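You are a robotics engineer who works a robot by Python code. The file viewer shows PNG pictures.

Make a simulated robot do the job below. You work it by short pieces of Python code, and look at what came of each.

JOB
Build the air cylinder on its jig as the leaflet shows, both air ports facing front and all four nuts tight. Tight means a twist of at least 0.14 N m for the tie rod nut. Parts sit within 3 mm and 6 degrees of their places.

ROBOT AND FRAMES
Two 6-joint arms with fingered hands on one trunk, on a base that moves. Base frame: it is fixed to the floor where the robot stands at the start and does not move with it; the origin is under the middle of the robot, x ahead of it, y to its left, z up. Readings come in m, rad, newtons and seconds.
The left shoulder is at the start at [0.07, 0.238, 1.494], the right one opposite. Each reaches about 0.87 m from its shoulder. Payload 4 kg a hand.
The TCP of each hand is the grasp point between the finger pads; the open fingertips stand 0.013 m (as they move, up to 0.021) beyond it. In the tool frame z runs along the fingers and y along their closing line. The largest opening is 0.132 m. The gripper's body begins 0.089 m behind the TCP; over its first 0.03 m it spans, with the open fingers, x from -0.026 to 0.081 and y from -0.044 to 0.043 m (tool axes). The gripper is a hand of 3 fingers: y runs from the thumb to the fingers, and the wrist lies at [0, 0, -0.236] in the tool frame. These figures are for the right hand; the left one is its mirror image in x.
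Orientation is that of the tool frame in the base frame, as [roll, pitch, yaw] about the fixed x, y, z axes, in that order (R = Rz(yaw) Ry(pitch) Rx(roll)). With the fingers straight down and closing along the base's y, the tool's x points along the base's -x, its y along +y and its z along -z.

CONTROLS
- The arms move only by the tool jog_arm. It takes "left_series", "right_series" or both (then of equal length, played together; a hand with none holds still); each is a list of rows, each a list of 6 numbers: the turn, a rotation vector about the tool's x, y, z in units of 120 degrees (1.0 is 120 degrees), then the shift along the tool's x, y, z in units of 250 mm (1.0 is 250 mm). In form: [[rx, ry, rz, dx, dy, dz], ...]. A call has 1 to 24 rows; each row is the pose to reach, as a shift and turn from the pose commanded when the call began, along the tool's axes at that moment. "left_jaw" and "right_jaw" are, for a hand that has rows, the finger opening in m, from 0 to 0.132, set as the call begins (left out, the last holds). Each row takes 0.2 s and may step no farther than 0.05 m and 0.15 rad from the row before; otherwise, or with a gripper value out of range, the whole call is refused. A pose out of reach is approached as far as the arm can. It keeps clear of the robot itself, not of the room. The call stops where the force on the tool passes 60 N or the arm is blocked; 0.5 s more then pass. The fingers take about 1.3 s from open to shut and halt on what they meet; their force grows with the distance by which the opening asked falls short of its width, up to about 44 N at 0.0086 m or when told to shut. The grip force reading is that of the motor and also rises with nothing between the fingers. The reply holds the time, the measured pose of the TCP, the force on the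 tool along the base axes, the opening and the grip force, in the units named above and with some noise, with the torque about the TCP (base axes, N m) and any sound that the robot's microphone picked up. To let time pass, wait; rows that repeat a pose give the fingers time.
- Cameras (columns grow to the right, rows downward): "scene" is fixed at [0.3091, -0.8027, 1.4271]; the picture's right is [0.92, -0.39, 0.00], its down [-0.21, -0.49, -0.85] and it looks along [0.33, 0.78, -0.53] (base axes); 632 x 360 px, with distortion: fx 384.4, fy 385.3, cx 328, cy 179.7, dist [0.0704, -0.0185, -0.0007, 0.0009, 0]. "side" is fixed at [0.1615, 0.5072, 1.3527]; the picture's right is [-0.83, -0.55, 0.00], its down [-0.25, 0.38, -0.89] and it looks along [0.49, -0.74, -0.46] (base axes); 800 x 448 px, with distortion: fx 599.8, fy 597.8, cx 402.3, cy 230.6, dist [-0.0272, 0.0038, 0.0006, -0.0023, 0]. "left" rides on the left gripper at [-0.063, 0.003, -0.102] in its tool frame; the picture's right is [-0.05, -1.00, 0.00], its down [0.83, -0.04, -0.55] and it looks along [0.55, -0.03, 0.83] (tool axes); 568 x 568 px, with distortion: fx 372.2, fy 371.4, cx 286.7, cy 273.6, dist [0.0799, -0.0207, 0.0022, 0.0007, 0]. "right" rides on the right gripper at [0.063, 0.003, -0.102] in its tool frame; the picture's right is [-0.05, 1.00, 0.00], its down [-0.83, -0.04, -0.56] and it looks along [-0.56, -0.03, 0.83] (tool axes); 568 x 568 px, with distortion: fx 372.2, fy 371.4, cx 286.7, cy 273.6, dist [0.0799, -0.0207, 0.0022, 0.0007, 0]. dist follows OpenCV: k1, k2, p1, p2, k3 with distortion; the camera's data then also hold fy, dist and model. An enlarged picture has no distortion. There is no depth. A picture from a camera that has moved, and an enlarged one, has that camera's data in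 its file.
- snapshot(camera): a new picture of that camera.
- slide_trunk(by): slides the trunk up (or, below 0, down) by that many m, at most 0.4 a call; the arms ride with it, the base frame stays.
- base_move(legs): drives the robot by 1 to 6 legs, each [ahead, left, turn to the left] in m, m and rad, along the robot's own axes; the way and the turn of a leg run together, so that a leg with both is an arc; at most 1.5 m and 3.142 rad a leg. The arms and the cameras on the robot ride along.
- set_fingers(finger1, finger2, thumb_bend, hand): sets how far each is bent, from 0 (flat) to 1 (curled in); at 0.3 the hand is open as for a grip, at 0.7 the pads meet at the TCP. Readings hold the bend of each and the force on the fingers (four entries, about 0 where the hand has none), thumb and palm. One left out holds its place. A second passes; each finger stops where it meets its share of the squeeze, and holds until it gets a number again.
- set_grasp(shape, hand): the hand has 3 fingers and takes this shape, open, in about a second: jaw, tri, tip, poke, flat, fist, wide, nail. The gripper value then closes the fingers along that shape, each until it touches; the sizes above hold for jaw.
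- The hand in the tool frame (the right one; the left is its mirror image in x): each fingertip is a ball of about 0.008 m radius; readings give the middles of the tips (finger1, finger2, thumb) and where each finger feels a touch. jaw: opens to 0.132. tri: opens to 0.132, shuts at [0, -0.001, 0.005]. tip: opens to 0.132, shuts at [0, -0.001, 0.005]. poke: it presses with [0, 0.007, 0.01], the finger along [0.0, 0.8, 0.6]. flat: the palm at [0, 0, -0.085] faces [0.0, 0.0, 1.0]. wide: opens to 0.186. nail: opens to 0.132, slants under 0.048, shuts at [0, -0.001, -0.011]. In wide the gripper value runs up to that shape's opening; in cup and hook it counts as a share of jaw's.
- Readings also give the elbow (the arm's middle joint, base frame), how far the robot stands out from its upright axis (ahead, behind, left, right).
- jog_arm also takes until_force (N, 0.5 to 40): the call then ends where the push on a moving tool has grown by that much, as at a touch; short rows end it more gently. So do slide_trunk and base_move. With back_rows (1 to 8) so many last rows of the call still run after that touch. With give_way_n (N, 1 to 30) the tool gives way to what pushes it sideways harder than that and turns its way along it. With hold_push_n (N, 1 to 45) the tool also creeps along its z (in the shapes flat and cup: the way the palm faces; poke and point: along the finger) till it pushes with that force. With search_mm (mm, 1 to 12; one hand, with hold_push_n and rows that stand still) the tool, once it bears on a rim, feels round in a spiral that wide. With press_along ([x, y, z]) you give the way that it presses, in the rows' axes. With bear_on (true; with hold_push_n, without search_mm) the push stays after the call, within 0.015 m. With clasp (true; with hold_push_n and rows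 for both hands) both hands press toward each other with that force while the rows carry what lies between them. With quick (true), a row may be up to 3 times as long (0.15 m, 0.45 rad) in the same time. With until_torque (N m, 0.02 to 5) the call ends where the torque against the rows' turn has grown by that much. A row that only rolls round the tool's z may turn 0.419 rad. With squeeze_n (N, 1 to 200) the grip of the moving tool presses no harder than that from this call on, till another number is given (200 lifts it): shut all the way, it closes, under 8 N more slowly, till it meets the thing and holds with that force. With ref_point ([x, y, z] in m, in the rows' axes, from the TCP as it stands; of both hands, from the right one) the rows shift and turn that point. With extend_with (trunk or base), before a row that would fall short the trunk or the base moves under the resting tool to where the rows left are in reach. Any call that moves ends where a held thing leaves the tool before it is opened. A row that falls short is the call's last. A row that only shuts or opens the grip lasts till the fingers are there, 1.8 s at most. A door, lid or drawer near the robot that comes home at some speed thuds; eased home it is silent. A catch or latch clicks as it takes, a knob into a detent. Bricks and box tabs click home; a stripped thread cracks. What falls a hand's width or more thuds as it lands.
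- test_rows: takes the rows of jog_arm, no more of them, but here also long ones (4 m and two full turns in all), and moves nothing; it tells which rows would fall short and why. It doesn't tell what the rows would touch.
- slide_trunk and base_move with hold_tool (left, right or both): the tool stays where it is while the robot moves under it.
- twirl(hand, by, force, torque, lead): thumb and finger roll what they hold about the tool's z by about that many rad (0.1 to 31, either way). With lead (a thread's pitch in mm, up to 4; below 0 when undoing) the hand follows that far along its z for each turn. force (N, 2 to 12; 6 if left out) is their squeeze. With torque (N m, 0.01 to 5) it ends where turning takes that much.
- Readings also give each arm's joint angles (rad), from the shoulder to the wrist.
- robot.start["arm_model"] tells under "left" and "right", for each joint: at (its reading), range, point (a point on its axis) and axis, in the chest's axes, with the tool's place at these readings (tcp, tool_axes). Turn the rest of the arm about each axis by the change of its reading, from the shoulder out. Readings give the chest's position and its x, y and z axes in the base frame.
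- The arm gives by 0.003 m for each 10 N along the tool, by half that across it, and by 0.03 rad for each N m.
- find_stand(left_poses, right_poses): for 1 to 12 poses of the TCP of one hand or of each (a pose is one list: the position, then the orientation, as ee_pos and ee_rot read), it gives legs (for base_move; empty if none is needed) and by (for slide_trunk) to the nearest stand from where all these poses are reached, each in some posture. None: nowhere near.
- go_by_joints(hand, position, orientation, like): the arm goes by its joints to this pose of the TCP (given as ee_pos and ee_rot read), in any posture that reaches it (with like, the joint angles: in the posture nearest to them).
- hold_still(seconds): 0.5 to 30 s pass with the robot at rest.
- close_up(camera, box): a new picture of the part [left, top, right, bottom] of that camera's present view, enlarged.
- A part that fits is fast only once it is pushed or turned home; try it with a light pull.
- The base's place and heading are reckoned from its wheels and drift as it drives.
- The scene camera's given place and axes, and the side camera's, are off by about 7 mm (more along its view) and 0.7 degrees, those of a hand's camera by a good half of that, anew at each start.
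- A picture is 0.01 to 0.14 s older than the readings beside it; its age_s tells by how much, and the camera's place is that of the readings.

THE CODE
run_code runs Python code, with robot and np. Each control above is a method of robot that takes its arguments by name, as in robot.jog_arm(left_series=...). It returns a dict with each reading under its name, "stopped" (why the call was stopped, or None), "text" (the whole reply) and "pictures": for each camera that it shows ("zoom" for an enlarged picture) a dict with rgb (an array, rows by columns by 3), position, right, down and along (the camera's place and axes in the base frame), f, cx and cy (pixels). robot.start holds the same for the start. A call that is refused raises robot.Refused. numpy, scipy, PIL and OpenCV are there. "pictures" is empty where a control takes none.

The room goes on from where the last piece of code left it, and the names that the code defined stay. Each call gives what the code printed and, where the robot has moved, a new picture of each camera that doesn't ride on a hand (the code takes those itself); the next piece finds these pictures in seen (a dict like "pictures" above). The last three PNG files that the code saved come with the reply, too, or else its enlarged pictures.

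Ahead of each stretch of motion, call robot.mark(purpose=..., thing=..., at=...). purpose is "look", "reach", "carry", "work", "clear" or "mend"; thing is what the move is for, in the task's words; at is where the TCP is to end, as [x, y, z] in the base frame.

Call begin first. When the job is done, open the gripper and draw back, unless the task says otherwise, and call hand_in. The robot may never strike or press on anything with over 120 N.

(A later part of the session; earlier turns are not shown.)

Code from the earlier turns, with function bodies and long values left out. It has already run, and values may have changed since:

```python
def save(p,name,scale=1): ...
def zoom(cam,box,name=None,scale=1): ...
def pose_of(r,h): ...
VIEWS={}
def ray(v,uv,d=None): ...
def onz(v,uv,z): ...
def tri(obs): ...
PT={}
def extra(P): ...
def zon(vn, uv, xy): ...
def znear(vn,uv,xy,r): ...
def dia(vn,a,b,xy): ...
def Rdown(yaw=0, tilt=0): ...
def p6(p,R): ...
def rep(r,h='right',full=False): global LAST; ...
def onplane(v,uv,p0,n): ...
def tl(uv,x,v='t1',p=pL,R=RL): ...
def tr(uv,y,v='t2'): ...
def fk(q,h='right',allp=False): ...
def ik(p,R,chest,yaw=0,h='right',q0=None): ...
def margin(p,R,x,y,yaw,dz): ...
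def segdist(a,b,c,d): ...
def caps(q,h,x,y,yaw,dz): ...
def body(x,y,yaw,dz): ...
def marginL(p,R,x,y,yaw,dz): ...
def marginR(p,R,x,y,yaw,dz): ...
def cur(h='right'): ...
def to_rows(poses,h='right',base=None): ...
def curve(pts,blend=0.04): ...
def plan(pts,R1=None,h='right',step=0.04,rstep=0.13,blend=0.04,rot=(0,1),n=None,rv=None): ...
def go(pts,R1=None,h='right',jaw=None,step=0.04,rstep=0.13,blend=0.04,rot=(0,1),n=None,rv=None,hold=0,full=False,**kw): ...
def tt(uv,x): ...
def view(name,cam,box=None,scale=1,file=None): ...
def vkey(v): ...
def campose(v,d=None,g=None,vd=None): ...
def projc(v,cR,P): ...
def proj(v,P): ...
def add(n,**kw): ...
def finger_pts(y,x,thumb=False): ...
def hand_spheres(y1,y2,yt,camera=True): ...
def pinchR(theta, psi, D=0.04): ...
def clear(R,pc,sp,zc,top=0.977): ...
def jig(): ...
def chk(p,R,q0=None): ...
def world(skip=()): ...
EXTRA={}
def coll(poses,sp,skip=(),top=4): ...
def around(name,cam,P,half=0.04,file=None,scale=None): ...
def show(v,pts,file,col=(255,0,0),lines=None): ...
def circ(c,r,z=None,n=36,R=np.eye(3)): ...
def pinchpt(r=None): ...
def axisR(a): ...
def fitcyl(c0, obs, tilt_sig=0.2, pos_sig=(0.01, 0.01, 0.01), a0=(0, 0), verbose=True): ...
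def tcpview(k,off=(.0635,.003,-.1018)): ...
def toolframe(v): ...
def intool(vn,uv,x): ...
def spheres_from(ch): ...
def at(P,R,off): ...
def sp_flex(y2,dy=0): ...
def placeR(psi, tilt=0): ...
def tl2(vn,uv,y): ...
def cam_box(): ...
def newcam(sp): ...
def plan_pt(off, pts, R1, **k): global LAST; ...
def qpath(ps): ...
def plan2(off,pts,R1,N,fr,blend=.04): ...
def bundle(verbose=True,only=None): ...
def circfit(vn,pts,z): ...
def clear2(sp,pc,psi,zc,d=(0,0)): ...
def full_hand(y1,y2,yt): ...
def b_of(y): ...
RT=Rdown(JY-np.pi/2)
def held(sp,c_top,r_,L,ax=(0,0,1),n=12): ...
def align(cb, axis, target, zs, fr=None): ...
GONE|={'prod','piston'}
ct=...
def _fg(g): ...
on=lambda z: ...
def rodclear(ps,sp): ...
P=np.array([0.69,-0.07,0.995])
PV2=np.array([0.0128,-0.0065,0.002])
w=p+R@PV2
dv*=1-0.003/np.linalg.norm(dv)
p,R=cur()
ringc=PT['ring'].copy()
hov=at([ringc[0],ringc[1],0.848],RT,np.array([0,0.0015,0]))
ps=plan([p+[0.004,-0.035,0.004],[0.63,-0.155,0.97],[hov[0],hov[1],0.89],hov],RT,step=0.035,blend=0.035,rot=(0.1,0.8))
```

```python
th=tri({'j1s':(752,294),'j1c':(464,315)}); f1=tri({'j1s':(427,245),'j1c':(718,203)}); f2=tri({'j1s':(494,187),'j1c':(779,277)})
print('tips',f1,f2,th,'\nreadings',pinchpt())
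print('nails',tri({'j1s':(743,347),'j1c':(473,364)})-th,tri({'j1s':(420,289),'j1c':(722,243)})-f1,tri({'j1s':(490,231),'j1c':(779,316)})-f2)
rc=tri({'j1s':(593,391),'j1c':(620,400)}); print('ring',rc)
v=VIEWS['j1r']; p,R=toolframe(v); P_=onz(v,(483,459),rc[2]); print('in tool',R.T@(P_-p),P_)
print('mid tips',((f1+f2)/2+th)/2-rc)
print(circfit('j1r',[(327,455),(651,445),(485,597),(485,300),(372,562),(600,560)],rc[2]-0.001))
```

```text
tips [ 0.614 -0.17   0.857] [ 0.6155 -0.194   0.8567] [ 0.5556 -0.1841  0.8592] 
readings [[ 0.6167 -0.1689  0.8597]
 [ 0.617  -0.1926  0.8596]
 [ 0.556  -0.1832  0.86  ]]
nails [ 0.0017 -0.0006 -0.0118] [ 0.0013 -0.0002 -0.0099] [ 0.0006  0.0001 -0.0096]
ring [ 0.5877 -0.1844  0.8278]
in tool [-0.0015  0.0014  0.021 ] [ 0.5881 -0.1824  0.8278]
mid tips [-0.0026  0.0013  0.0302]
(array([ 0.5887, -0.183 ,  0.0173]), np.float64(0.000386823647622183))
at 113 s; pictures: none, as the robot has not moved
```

```python
p,R=cur(); d0=np.array([0.0009,-0.0014,0])
ps=[(p+d0+[0,0,-z],R) for z in (0.006,0.015,0.022,0.024)]
r=rep(robot.jog_arm(right_series=to_rows(ps)))
r=rep(robot.jog_arm(right_series=[[0,0,0,0,0,z/0.25] for z in (0.002,0.004,0.006,0.008)],until_force=3))
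around('j2s','side',ringc,0.04,'a.png'); around('j2c','scene',ringc,0.04,'b.png'); around('j2r','right',ringc,0.04,'c.png')
```

```text
stop: None | t 114.1 pos [0.5886, -0.185, 0.8242] rot [-3.141, -0.006, 1.611] F [0.3, 0.2, -0.1] T [-0.02, 0.01, 0.0] open 0.0425 gf 0.1
   bend [0.61, 0.61, 0.43] ff [0.1, 0.0, 0.0, 0.0, 0.1, 0.1] tips [[0.0119, 0.03, -0.0111], [-0.0118, 0.0293, -0.0112], [0.0, -0.0312, -0.0115]] q [-0.565, 0.543, 0.0, 1.593, 0.541, -1.021, 0.503]
    right joints allow a turn about the tool's z of : [2.443, -3.491]
stop: stopped in row 4 (right hand): the force on the tool changed by as much as was asked; the commanded pose now lies on the row's line, as far along as the tool got | t 115.5 pos [0.5885, -0.1846, 0.8171] rot [-3.141, -0.004, 1.611] F [0.3, 0.1, -0.1] T [0.0, 0.02, -0.02] open 0.0429 gf 0.3
   bend [0.61, 0.61, 0.43] ff [0.0, 0.3, 0.1, 0.0, 0.1, 0.0] tips [[0.0119, 0.03, -0.0111], [-0.0118, 0.0293, -0.0112], [0.0, -0.0312, -0.0115]] q [-0.55, 0.529, 0.0, 1.566, 0.534, -1.014, 0.485]
    right_touch : [None, [-0.015, 0.0261, -0.0013], None]
    right joints allow a turn about the tool's z of : [2.443, -3.491]
    stopped in row 4 (right hand) : the force on the tool changed by as much as was asked; the commanded pose now lies on the row's line, as far along as the tool got
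at 116 s; pictures: scene, side, a.png, b.png, c.png
```

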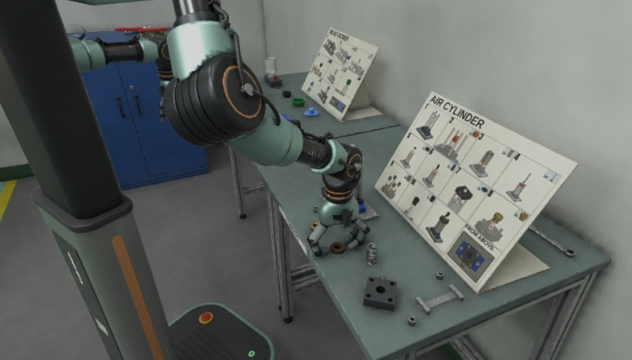

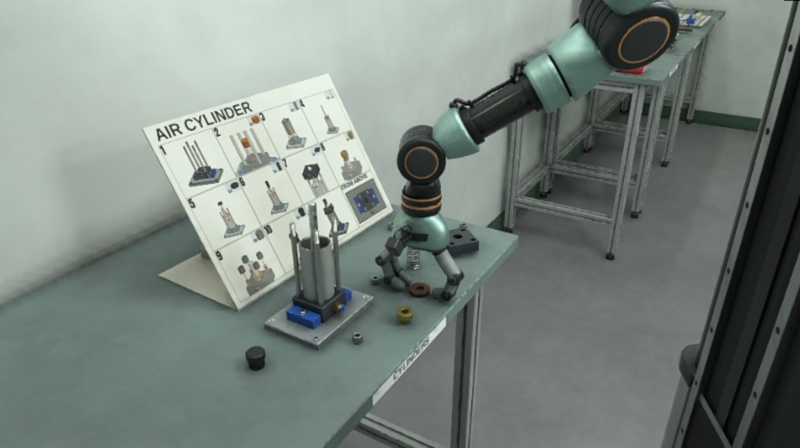

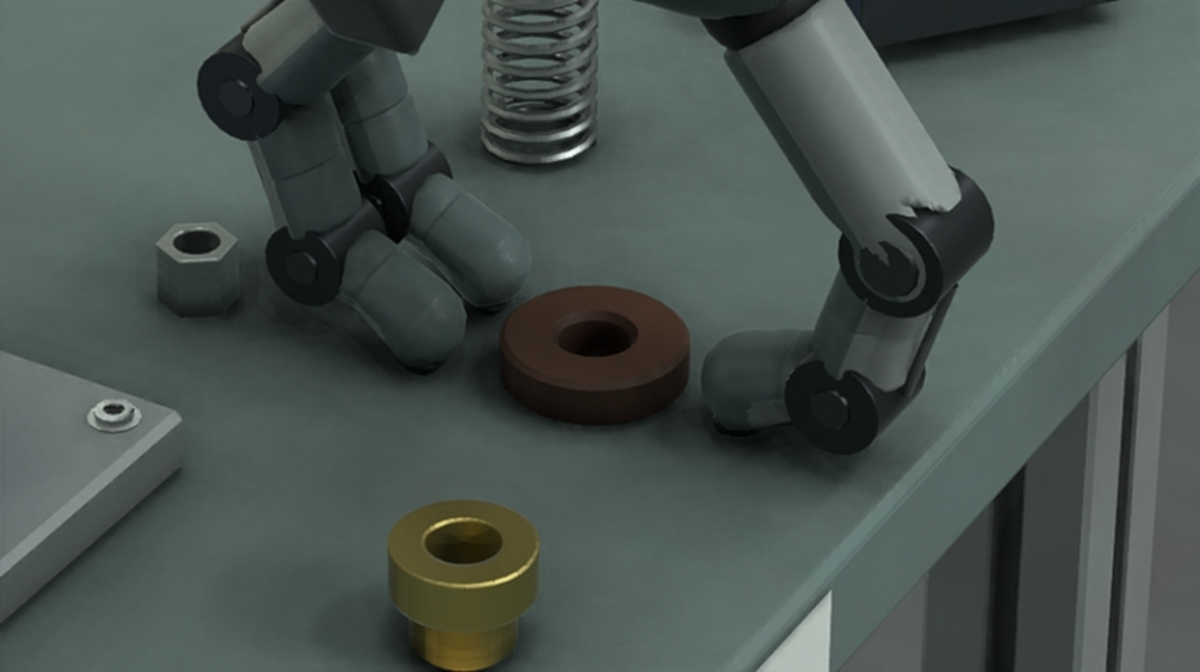

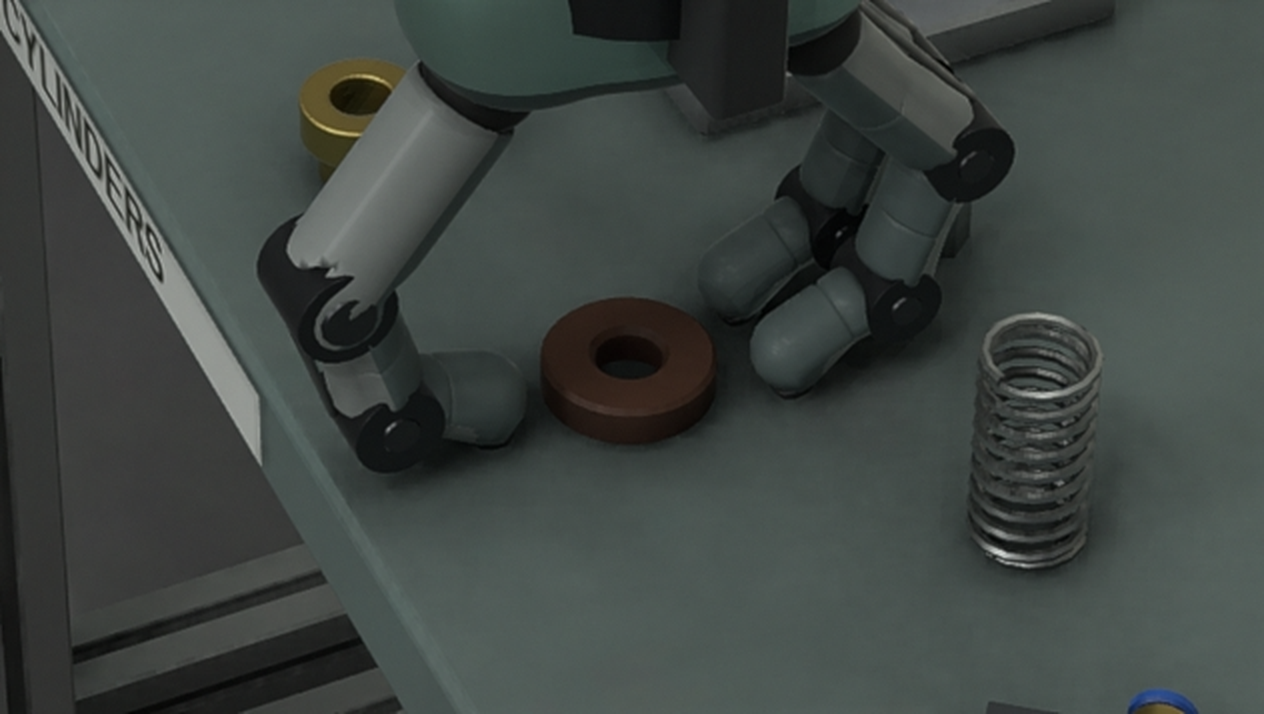

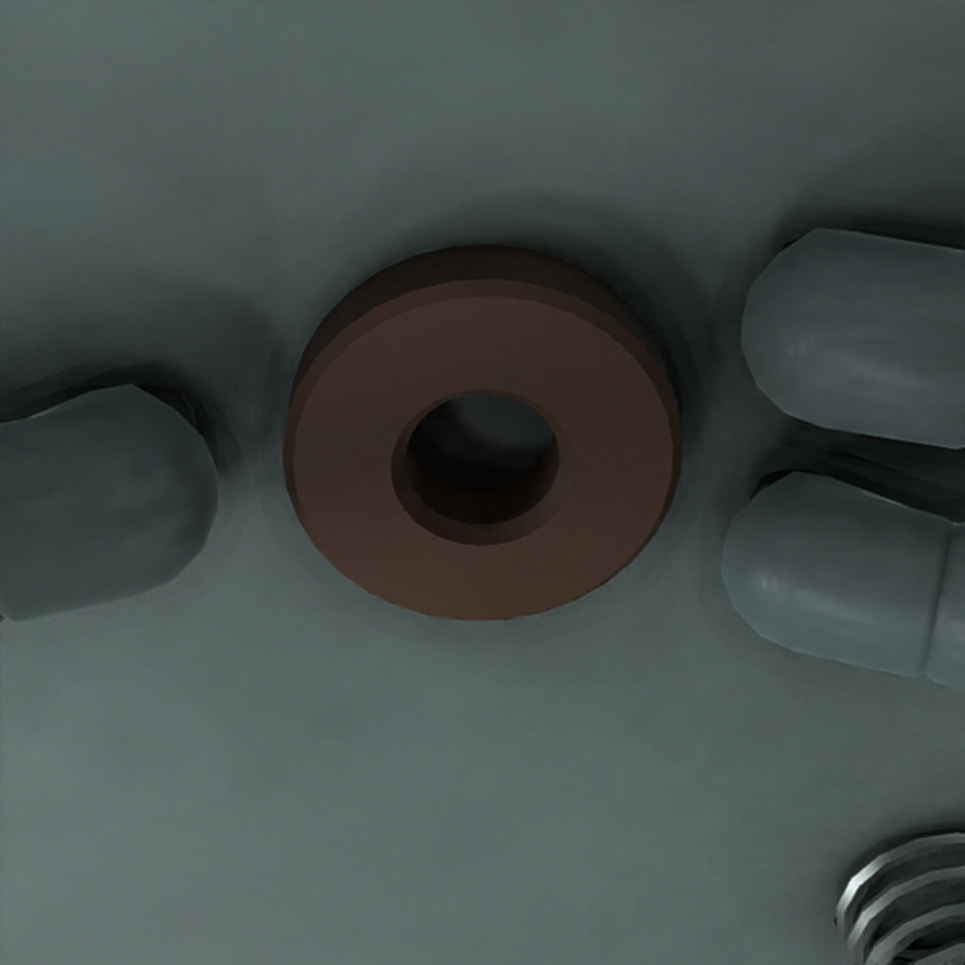

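```python
r=rep(robot.jog_arm(right_series=[[0]*6]*4,right_jaw=0.0,squeeze_n=5,hold_push_n=3))
around('j3s','side',ringc,0.04,'a.png'); around('j3c','scene',ringc,0.04,'b.png'); around('j3r','right',ringc,0.04,'c.png')
```

```text
stop: None | t 118.0 pos [0.5869, -0.1836, 0.8165] rot [-3.141, -0.004, 1.611] F [-0.3, -1.7, 5.3] T [0.01, 0.02, -0.01] open 0.0265 gf 4.9
   bend [0.69, 0.68, 0.49] ff [3.2, 3.7, 0.0, 0.0, 6.3, 0.0] tips [[0.0114, 0.0205, -0.0108], [-0.0123, 0.02, -0.0112], [0.0001, -0.0233, -0.0118]] q [-0.548, 0.525, 0.0, 1.56, 0.532, -1.011, 0.482]
    left_mean force : [-0.09, 0.19, 0.02]
    right_mean force : [-0.42, -0.22, 3.13]
    right_touch : [[0.0089, 0.0154, -0.0088], [-0.0088, 0.0158, -0.0094], [-0.0006, -0.0181, -0.0106]]
    right joints allow a turn about the tool's z of : [2.443, -3.491]
at 118 s; pictures: scene, side, a.png, b.png, c.png
```

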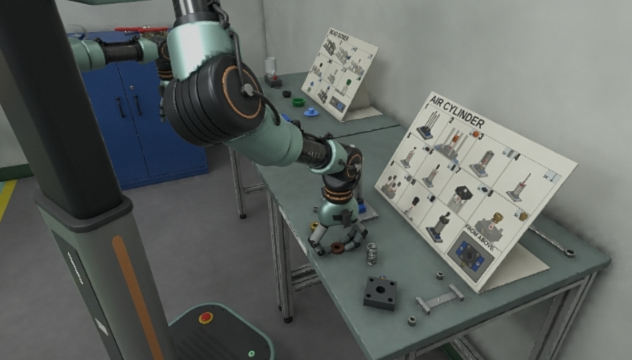

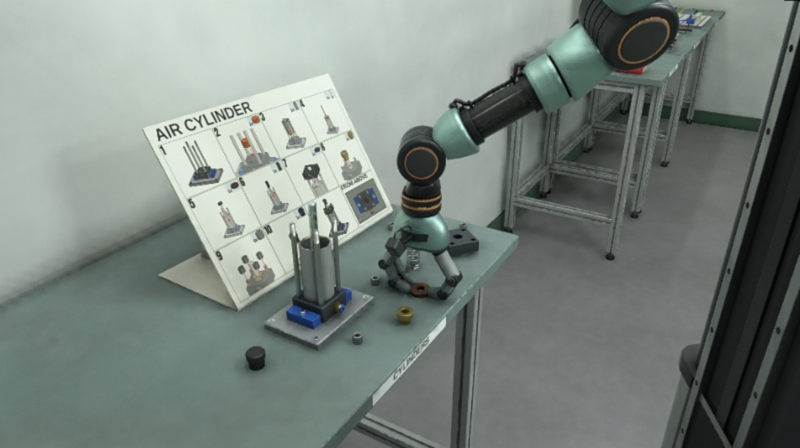

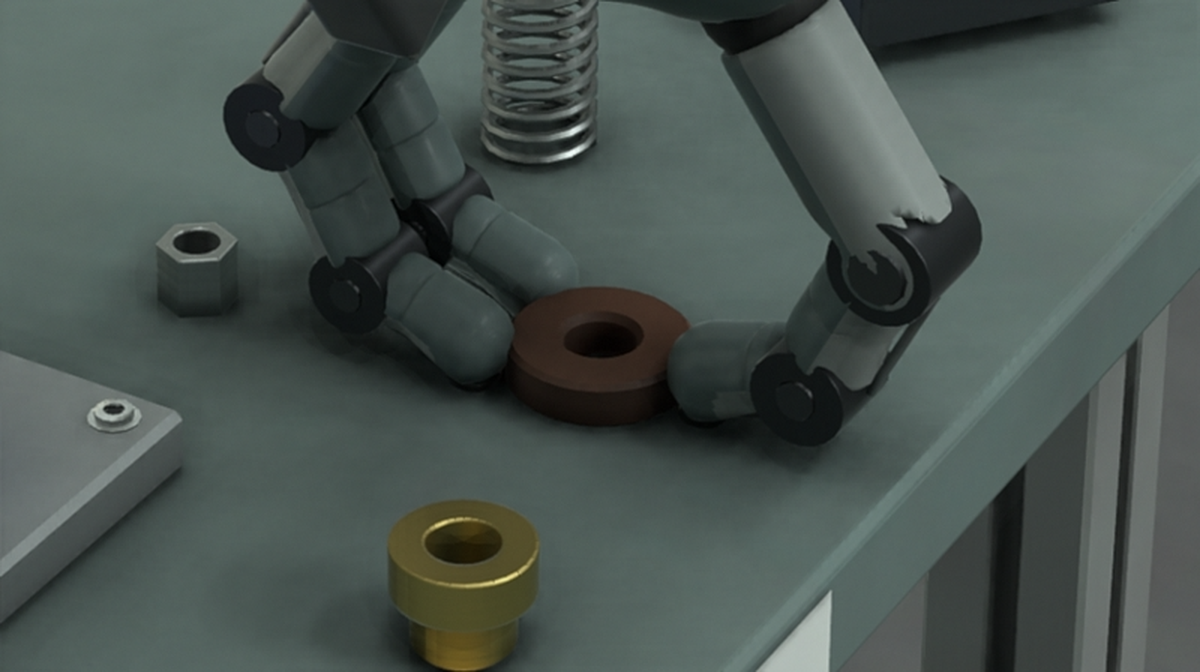

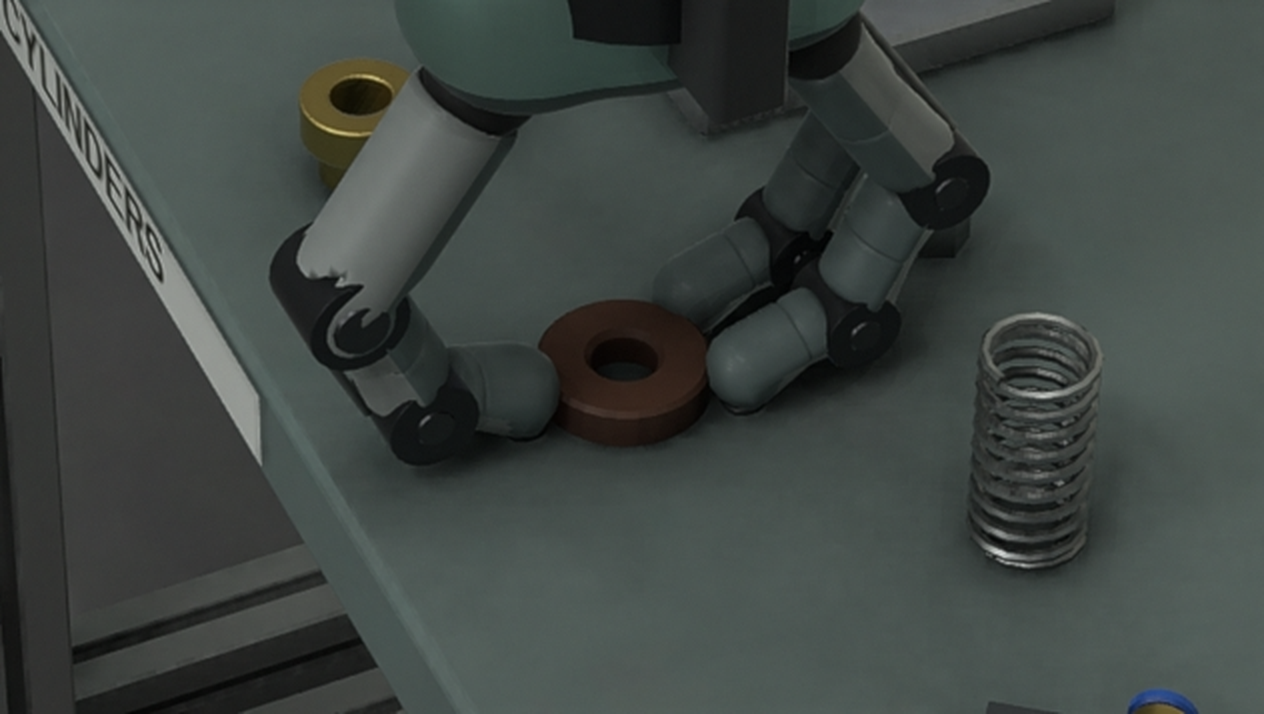

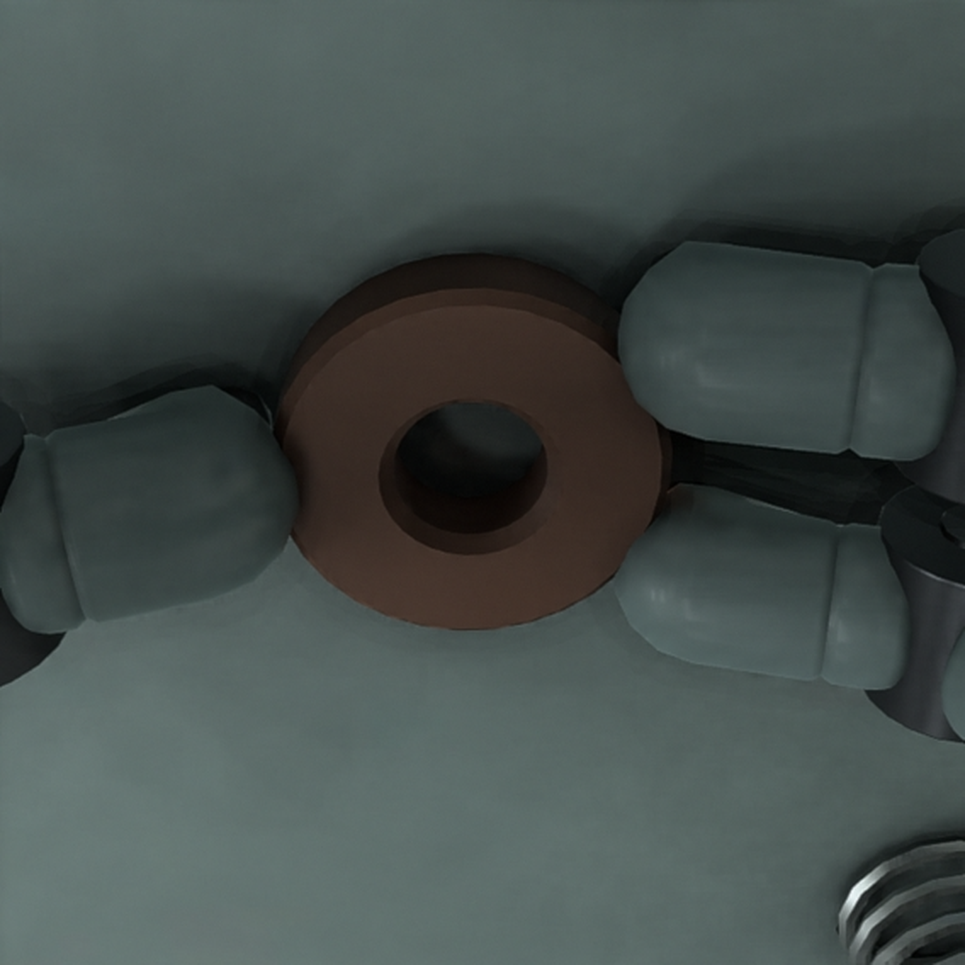

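```python
GONE|={'ring'}
robot.mark(purpose='carry',thing='brown ring',at=[0.68,-0.049,0.99])
r=rep(robot.jog_arm(right_series=[[0,0,0,0,0,-z/0.25] for z in (0.008,0.016)]))
box=[170,170,400,400]
view('j4r','right',box,1.7,'a.png')
r=rep(robot.hold_still(seconds=1.0))
view('j5r','right',box,1.7,'b.png'); around('j5s','side',ringc+[0,0,.012],0.04,'c.png')
```

```text
stop: None | t 118.8 pos [0.5877, -0.1846, 0.8317] rot [-3.141, -0.006, 1.611] F [-0.8, 0.5, -0.1] T [0.03, -0.03, -0.02] open 0.0263 gf 5.2
   bend [0.68, 0.68, 0.49] ff [2.3, 2.2, 0.0, 0.0, 4.1, 0.0] tips [[0.0114, 0.0205, -0.0108], [-0.0123, 0.02, -0.0112], [0.0001, -0.0233, -0.0118]] q [-0.581, 0.56, 0.0, 1.627, 0.546, -1.035, 0.524]
    right_touch : [[0.0078, 0.0137, -0.0101], [-0.0081, 0.0151, -0.0115], [0.0012, -0.0171, -0.0105]]
    right joints allow a turn about the tool's z of : [2.443, -3.491]
stop: None | t 119.8 pos [0.588, -0.1845, 0.8315] rot [-3.141, -0.006, 1.611] F [-0.7, -1.4, -0.1] T [-0.02, -0.04, -0.01] open 0.0263 gf 4.7
   bend [0.68, 0.68, 0.49] ff [2.3, 2.2, 0.0, 0.0, 4.2, 0.0] tips [[0.0114, 0.0205, -0.0108], [-0.0123, 0.02, -0.0112], [0.0001, -0.0233, -0.0118]] q [-0.581, 0.56, 0.0, 1.627, 0.546, -1.033, 0.524]
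    left_mean force : [-0.02, -0.13, -0.14]
    right_mean force : [0.02, 0.09, -0.32]
    right_touch : [[0.0082, 0.0142, -0.01], [-0.0087, 0.0146, -0.011], [0.0014, -0.0166, -0.0099]]
at 120 s; pictures: scene, side, a.png, b.png, c.png
```

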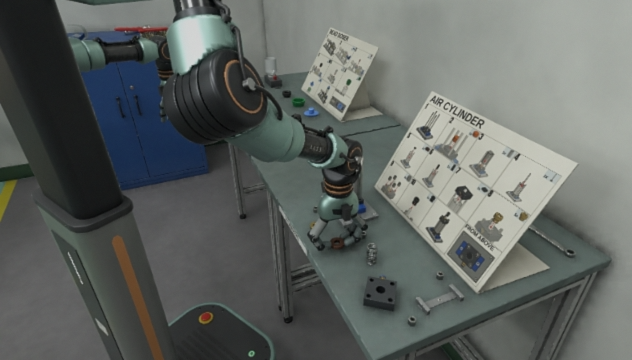

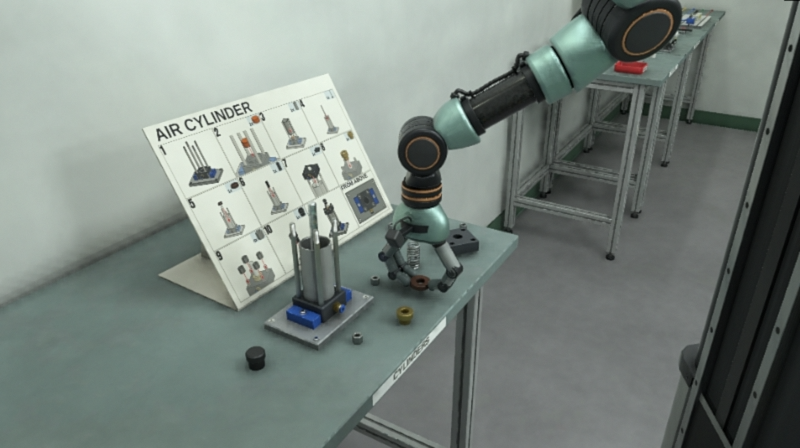

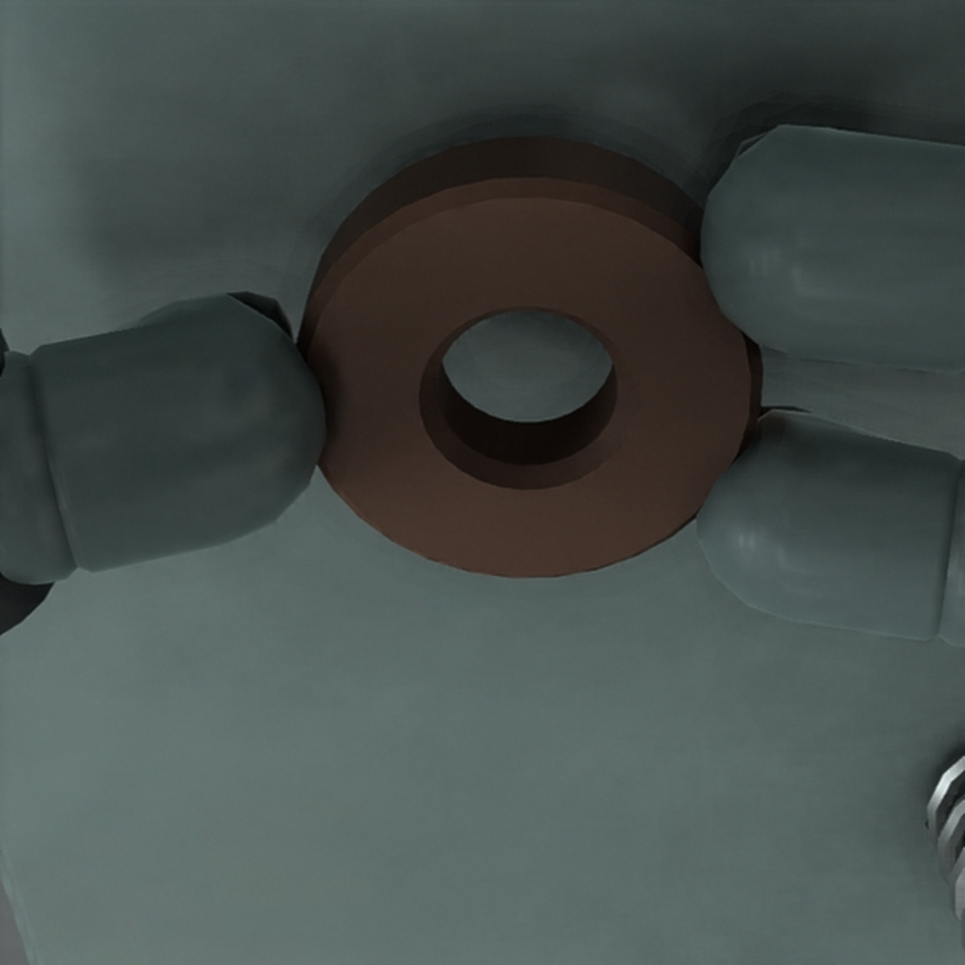

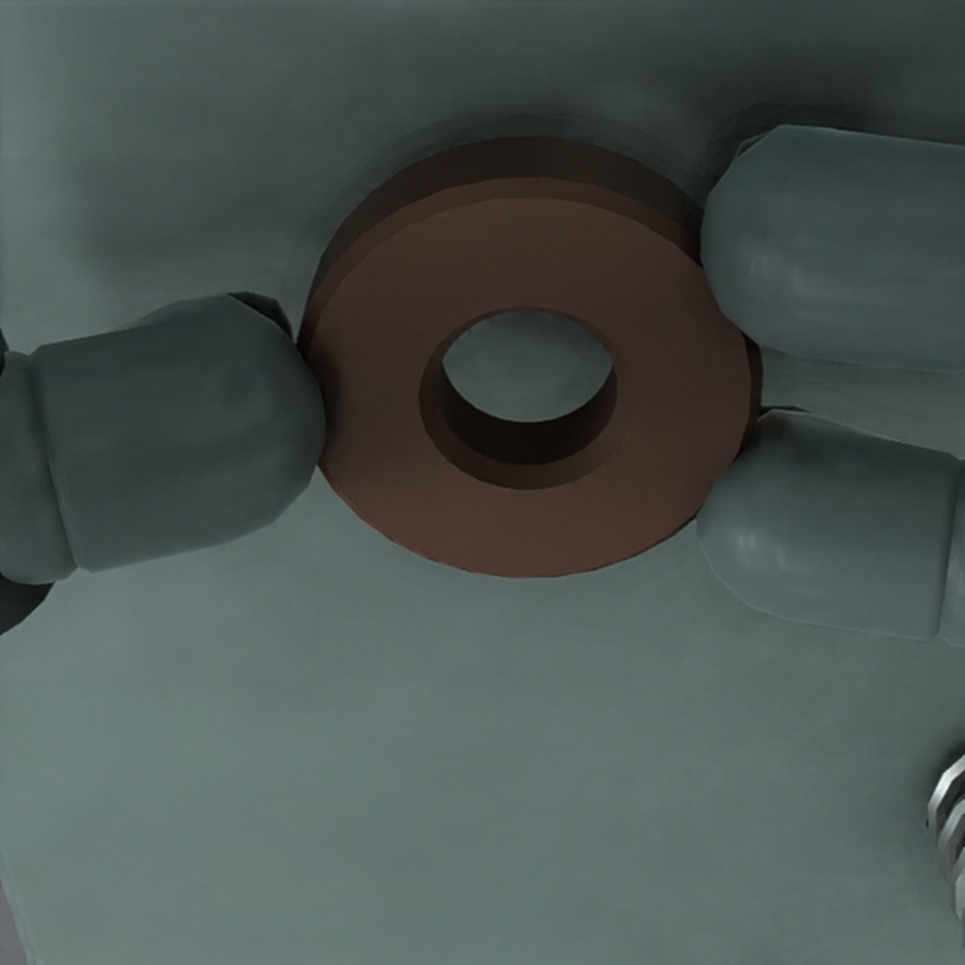

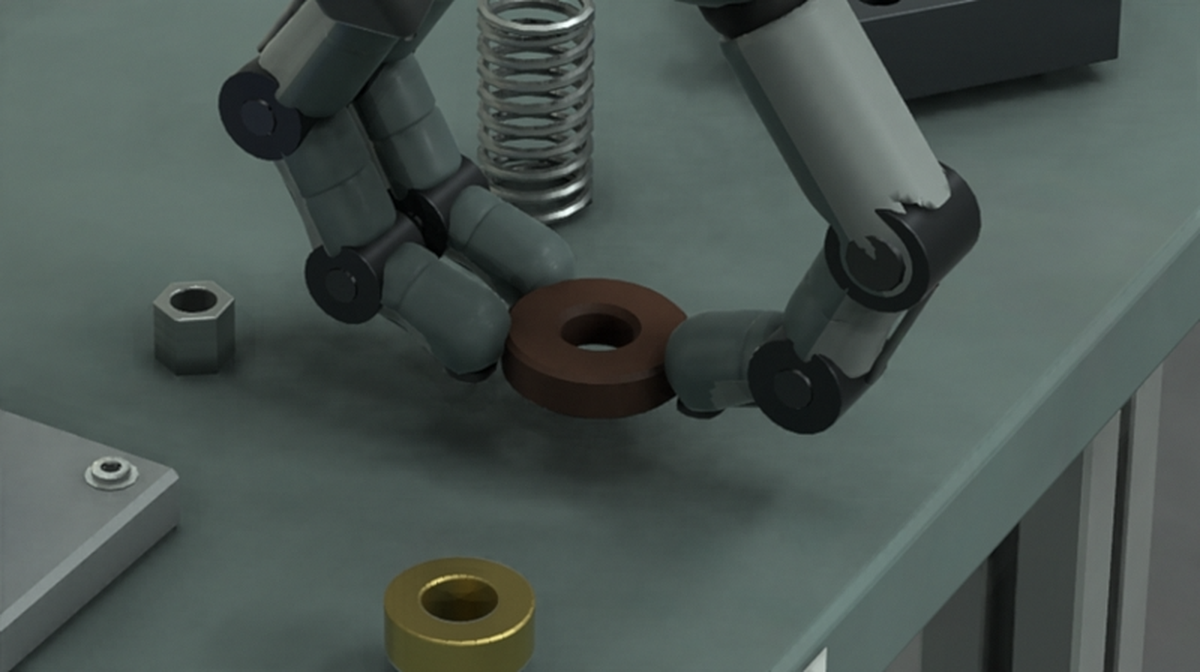

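```python
def nail_hand(y1,yt):
    S=[]
    def chain(x,sg,T,Dp,L,rad,nm):
        B=np.array([33.,-88]); d=np.linalg.norm(Dp-B); a=(L[0]**2-L[1]**2+d*d)/(2*d); h=np.sqrt(max(L[0]**2-a*a,0)); e=(Dp-B)/d; n=np.array([e[1],-e[0]]); n=n*np.sign(n[0]); Pp=B+a*e+h*n
        Q=[B,Pp,Dp,T]
        for i in range(3):
            for t in np.linspace(0,1,8): q=Q[i]+(Q[i+1]-Q[i])*t; S.append((nm,[x,sg*q[0],q[1]],rad[i]))
        S.append((nm+'nail',[x,sg*(T[0]-1),T[1]+7],4))
    for x,nm in((12,'f1'),(-12,'f2')): chain(x,1,np.array([y1,-11.]),np.array([y1+17,-19.5]),(49.5,35),(10,10,8.5),nm)
    chain(0,-1,np.array([yt,-11.7]),np.array([yt+19,-13.5]),(51,33.5),(11,10.5,9),'th')
    b=full_hand(30,30,30); k=~np.isin(b[0],['f1','f2','th'])
    return np.r_[b[0][k],[s[0] for s in S]],np.r_[b[1][k],np.array([s[1] for s in S])/1000],np.r_[b[2][k],np.array([s[2] for s in S])/1000]
sp=held(nail_hand(20.3,23.3),[0,0,-0.011],0.017,0.009)
p,R=cur(); end=np.array([0.6798,-0.0495,1.012])
ps=plan([p+[0,0,0.07],[0.635,-0.14,1.0],[0.672,-0.075,1.024],end],RT,step=0.03,blend=0.035)
qpath(ps); c=coll(ps,sp); print(len(ps))
assert c>4
r=rep(robot.jog_arm(right_series=to_rows(ps)))
P=np.array([0.68,-0.049,1.005])
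around('k1s','side',P,0.04,'a.png'); around('k1c','scene',P,0.04,'b.png'); view('k1r','right',box,1.7,'c.png')
```

```text
q min [-0.72  0.52  0.    1.66  0.52 -1.75  0.55  0.  ] max [-0.2   1.03  0.    2.1   0.81 -1.05  0.95  0.  ] max step [0.12 0.15 0.   0.1  0.1  0.15 0.09 0.  ]
clearance [('prodJ', (10.6, 'held', 11)), ('nutB', (28.9, 'f1', 0)), ('spring', (32.9, 'f2', 0)), ('tr_pm', (33.0, 'f2nail', 11))]
12
stop: None | t 122.7 pos [0.6796, -0.0499, 1.0116] rot [3.139, 0.004, 1.611] F [0.2, -0.4, -1.2] T [-0.03, 0.0, 0.02] open 0.0262 gf 5.2
   bend [0.69, 0.68, 0.49] ff [1.9, 2.0, 0.0, 0.0, 3.6, 0.0] tips [[0.0114, 0.0205, -0.0108], [-0.0123, 0.02, -0.0112], [0.0001, -0.0233, -0.0118]] q [-0.213, 0.531, 0.0, 2.021, 0.52, -1.749, 0.716]
    right_touch : [[0.0092, 0.0133, -0.011], [-0.008, 0.0158, -0.0109], [0.0008, -0.0167, -0.0104]]
    right joints allow a turn about the tool's z of : [2.269, -3.665]
at 123 s; pictures: scene, side, a.png, b.png, c.png
```

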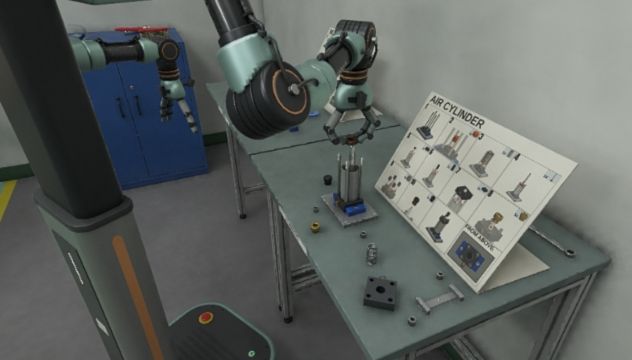

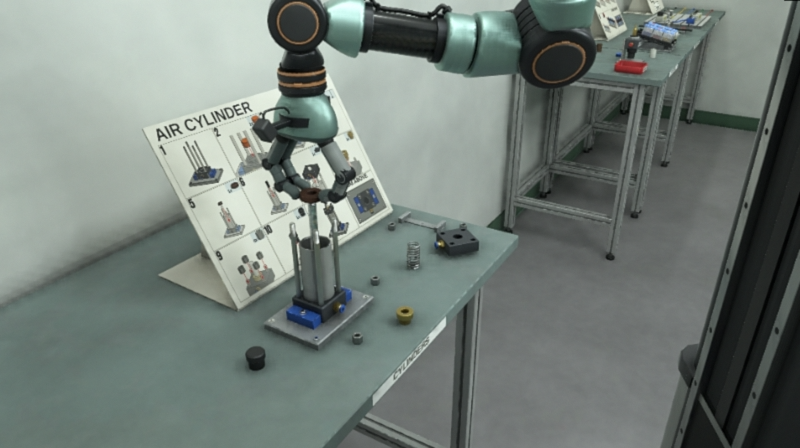

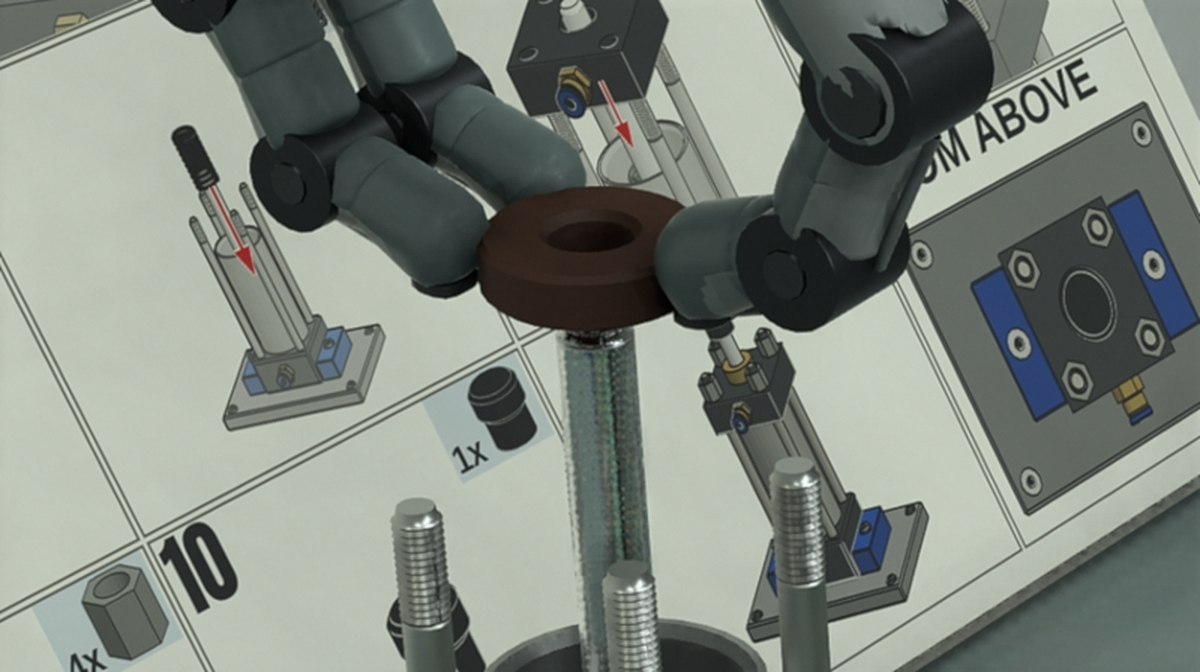

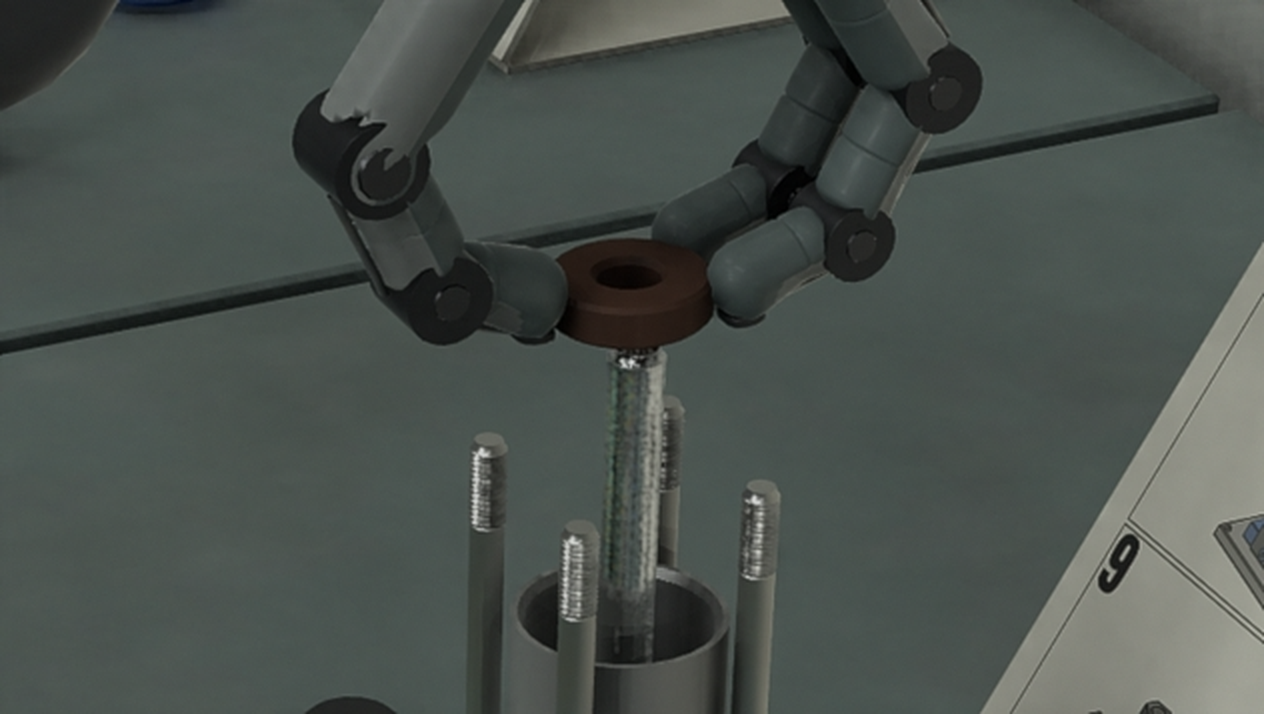

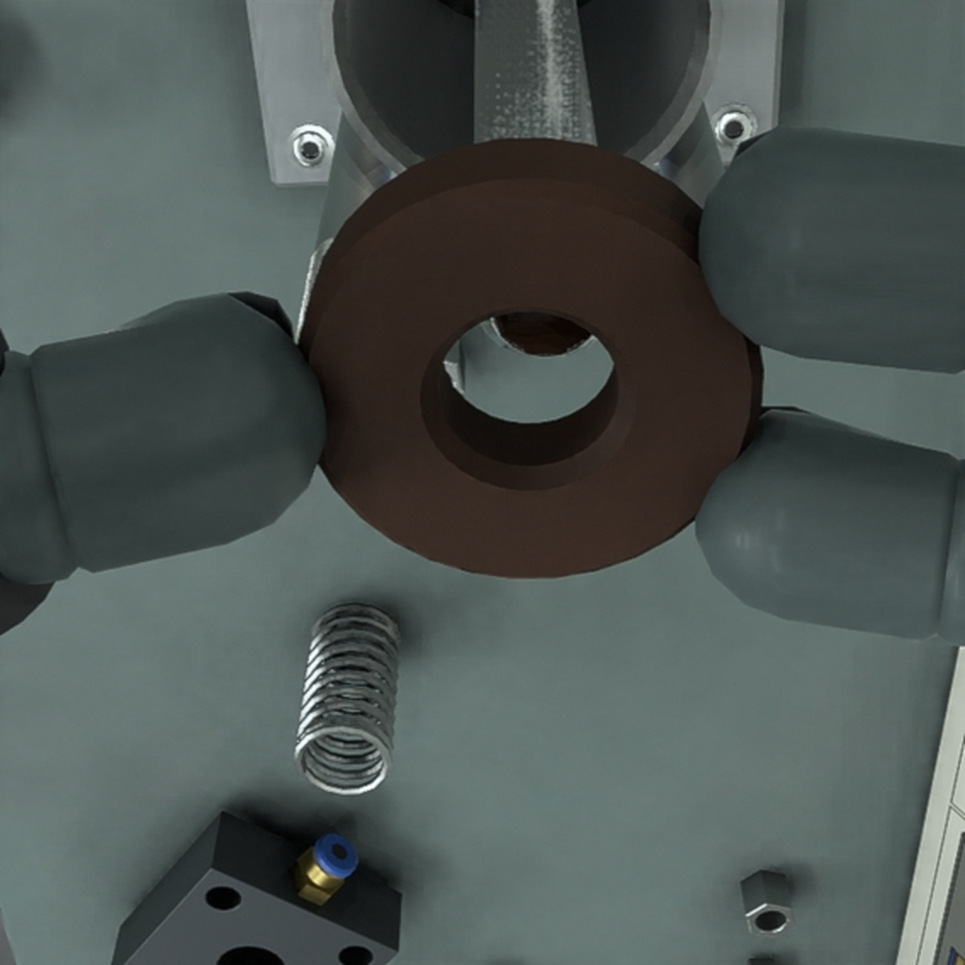

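```python
cr,Rr=fitcyl([0.68,-0.049,1.022],[('k1s',('c',0,0.0078),[(541,236),(641,229),(591,209),(591,254)]),('k1c',('c',0,0.0078),[(590,275),(661,276),(626,257),(626,291)]),
  ('k1s',('c',-0.009,0.017),[(590,331),(520,320),(650,322)]),('k1s',('c',0,0.016),[(590,186),(530,196),(650,192)]),('k1s',('s',.017),[(479,270)]),
  ('k1c',('c',-0.009,0.017),[(630,348),(580,341),(690,337)]),('k1c',('c',0,0.016),[(630,238),(585,244)])],tilt_sig=0.1)
crod,Rrod=fitcyl([0.68,-0.049,1.0055],[('k1s',('s',.0059),[(559,360),(636,360),(571,550),(649,550)]),('k1c',('s',.0059),[(608,380),(666,380),(603,530),(660,530)]),('k1c',('c',0,0.0043),[(636,355)]),('k1s',('c',0,0.0043),[(597,341)])],tilt_sig=0.01,pos_sig=(.01,.01,.001))
print('ring bottom',cr-0.009*Rr[:,2],'rod',crod)
print(circfit('k1r',[(421,396),(632,400),(527,307),(527,490)],cr[2]), onz(VIEWS['k1r'],(543,355),1.0055))
```

```text
centre [ 0.6786 -0.0484  1.0226] axis [0.0004 0.0199 0.9998] sd mm [0.1238 0.1142 0.069 ] sd rad [0.0066 0.0076]
    k1s ('c', 0, 0.0078) [ 0.34  0.08  0.22 -0.59]
    k1c ('c', 0, 0.0078) [ 0.58  0.31  0.31 -0.53]
    k1s ('c', -0.009, 0.017) [ 0.05  0.63 -0.09]
    k1s ('c', 0, 0.016) [ 0.03 -0.18  0.41]
    k1s ('s', 0.017) [0.]
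    k1c ('c', -0.009, 0.017) [0.33 0.54 0.02]
    k1c ('c', 0, 0.016) [-0.13  0.35]
centre [ 0.6811 -0.0503  1.0055] axis [-0.0064  0.0005  1.    ] sd mm [0.1225 0.1681 0.558 ] sd rad [0.0053 0.0039]
    k1s ('s', 0.0059) [-0.28  0.07  0.13  0.03]
    k1c ('s', 0.0059) [-0.18  0.06 -0.03 -0.07]
    k1c ('c', 0, 0.0043) [1.01]
    k1s ('c', 0, 0.0043) [-0.84]
ring bottom [ 0.6786 -0.0486  1.0136] rod [ 0.6811 -0.0503  1.0055]
(array([ 0.6782, -0.0493,  0.0076]), np.float64(0.0001144580535118473)) [ 0.68   -0.0556  1.0055]
at 123 s; pictures: none, as the robot has not moved
```

```python
p,R=cur(); d0=np.array([0.0022,-0.0016,0])
ps=[(p+d0*a+[0,0,-z],R) for a,z in ((1,0.002),(1,0.005),(1,0.009),(1,0.013),(1,0.018),(0.9,0.023),(0.7,0.029))]
r=rep(robot.jog_arm(right_series=to_rows(ps),until_force=2))
P=np.array([0.68,-0.049,0.985])
around('k2s','side',P,0.04,'a.png'); around('k2c','scene',P,0.04,'b.png'); view('k2r','right',box,1.7,'c.png')
```

```text
stop: None | t 125.2 pos [0.6802, -0.0492, 0.9814] rot [3.139, 0.004, 1.611] F [-0.4, -0.5, -0.2] T [0.02, 0.03, -0.02] open 0.0262 gf 5.0
   bend [0.69, 0.68, 0.49] ff [2.0, 2.1, 0.0, 0.0, 3.6, 0.0] tips [[0.0114, 0.0205, -0.0108], [-0.0123, 0.02, -0.0112], [0.0001, -0.0233, -0.0118]] q [-0.216, 0.475, 0.0, 1.943, 0.459, -1.686, 0.658]
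    right_touch : [[0.0082, 0.0141, -0.0109], [-0.0084, 0.0149, -0.0114], [0.0018, -0.0164, -0.0093]]
    right joints allow a turn about the tool's z of : [2.269, -3.665]
at 125 s; pictures: scene, side, a.png, b.png, c.png
```

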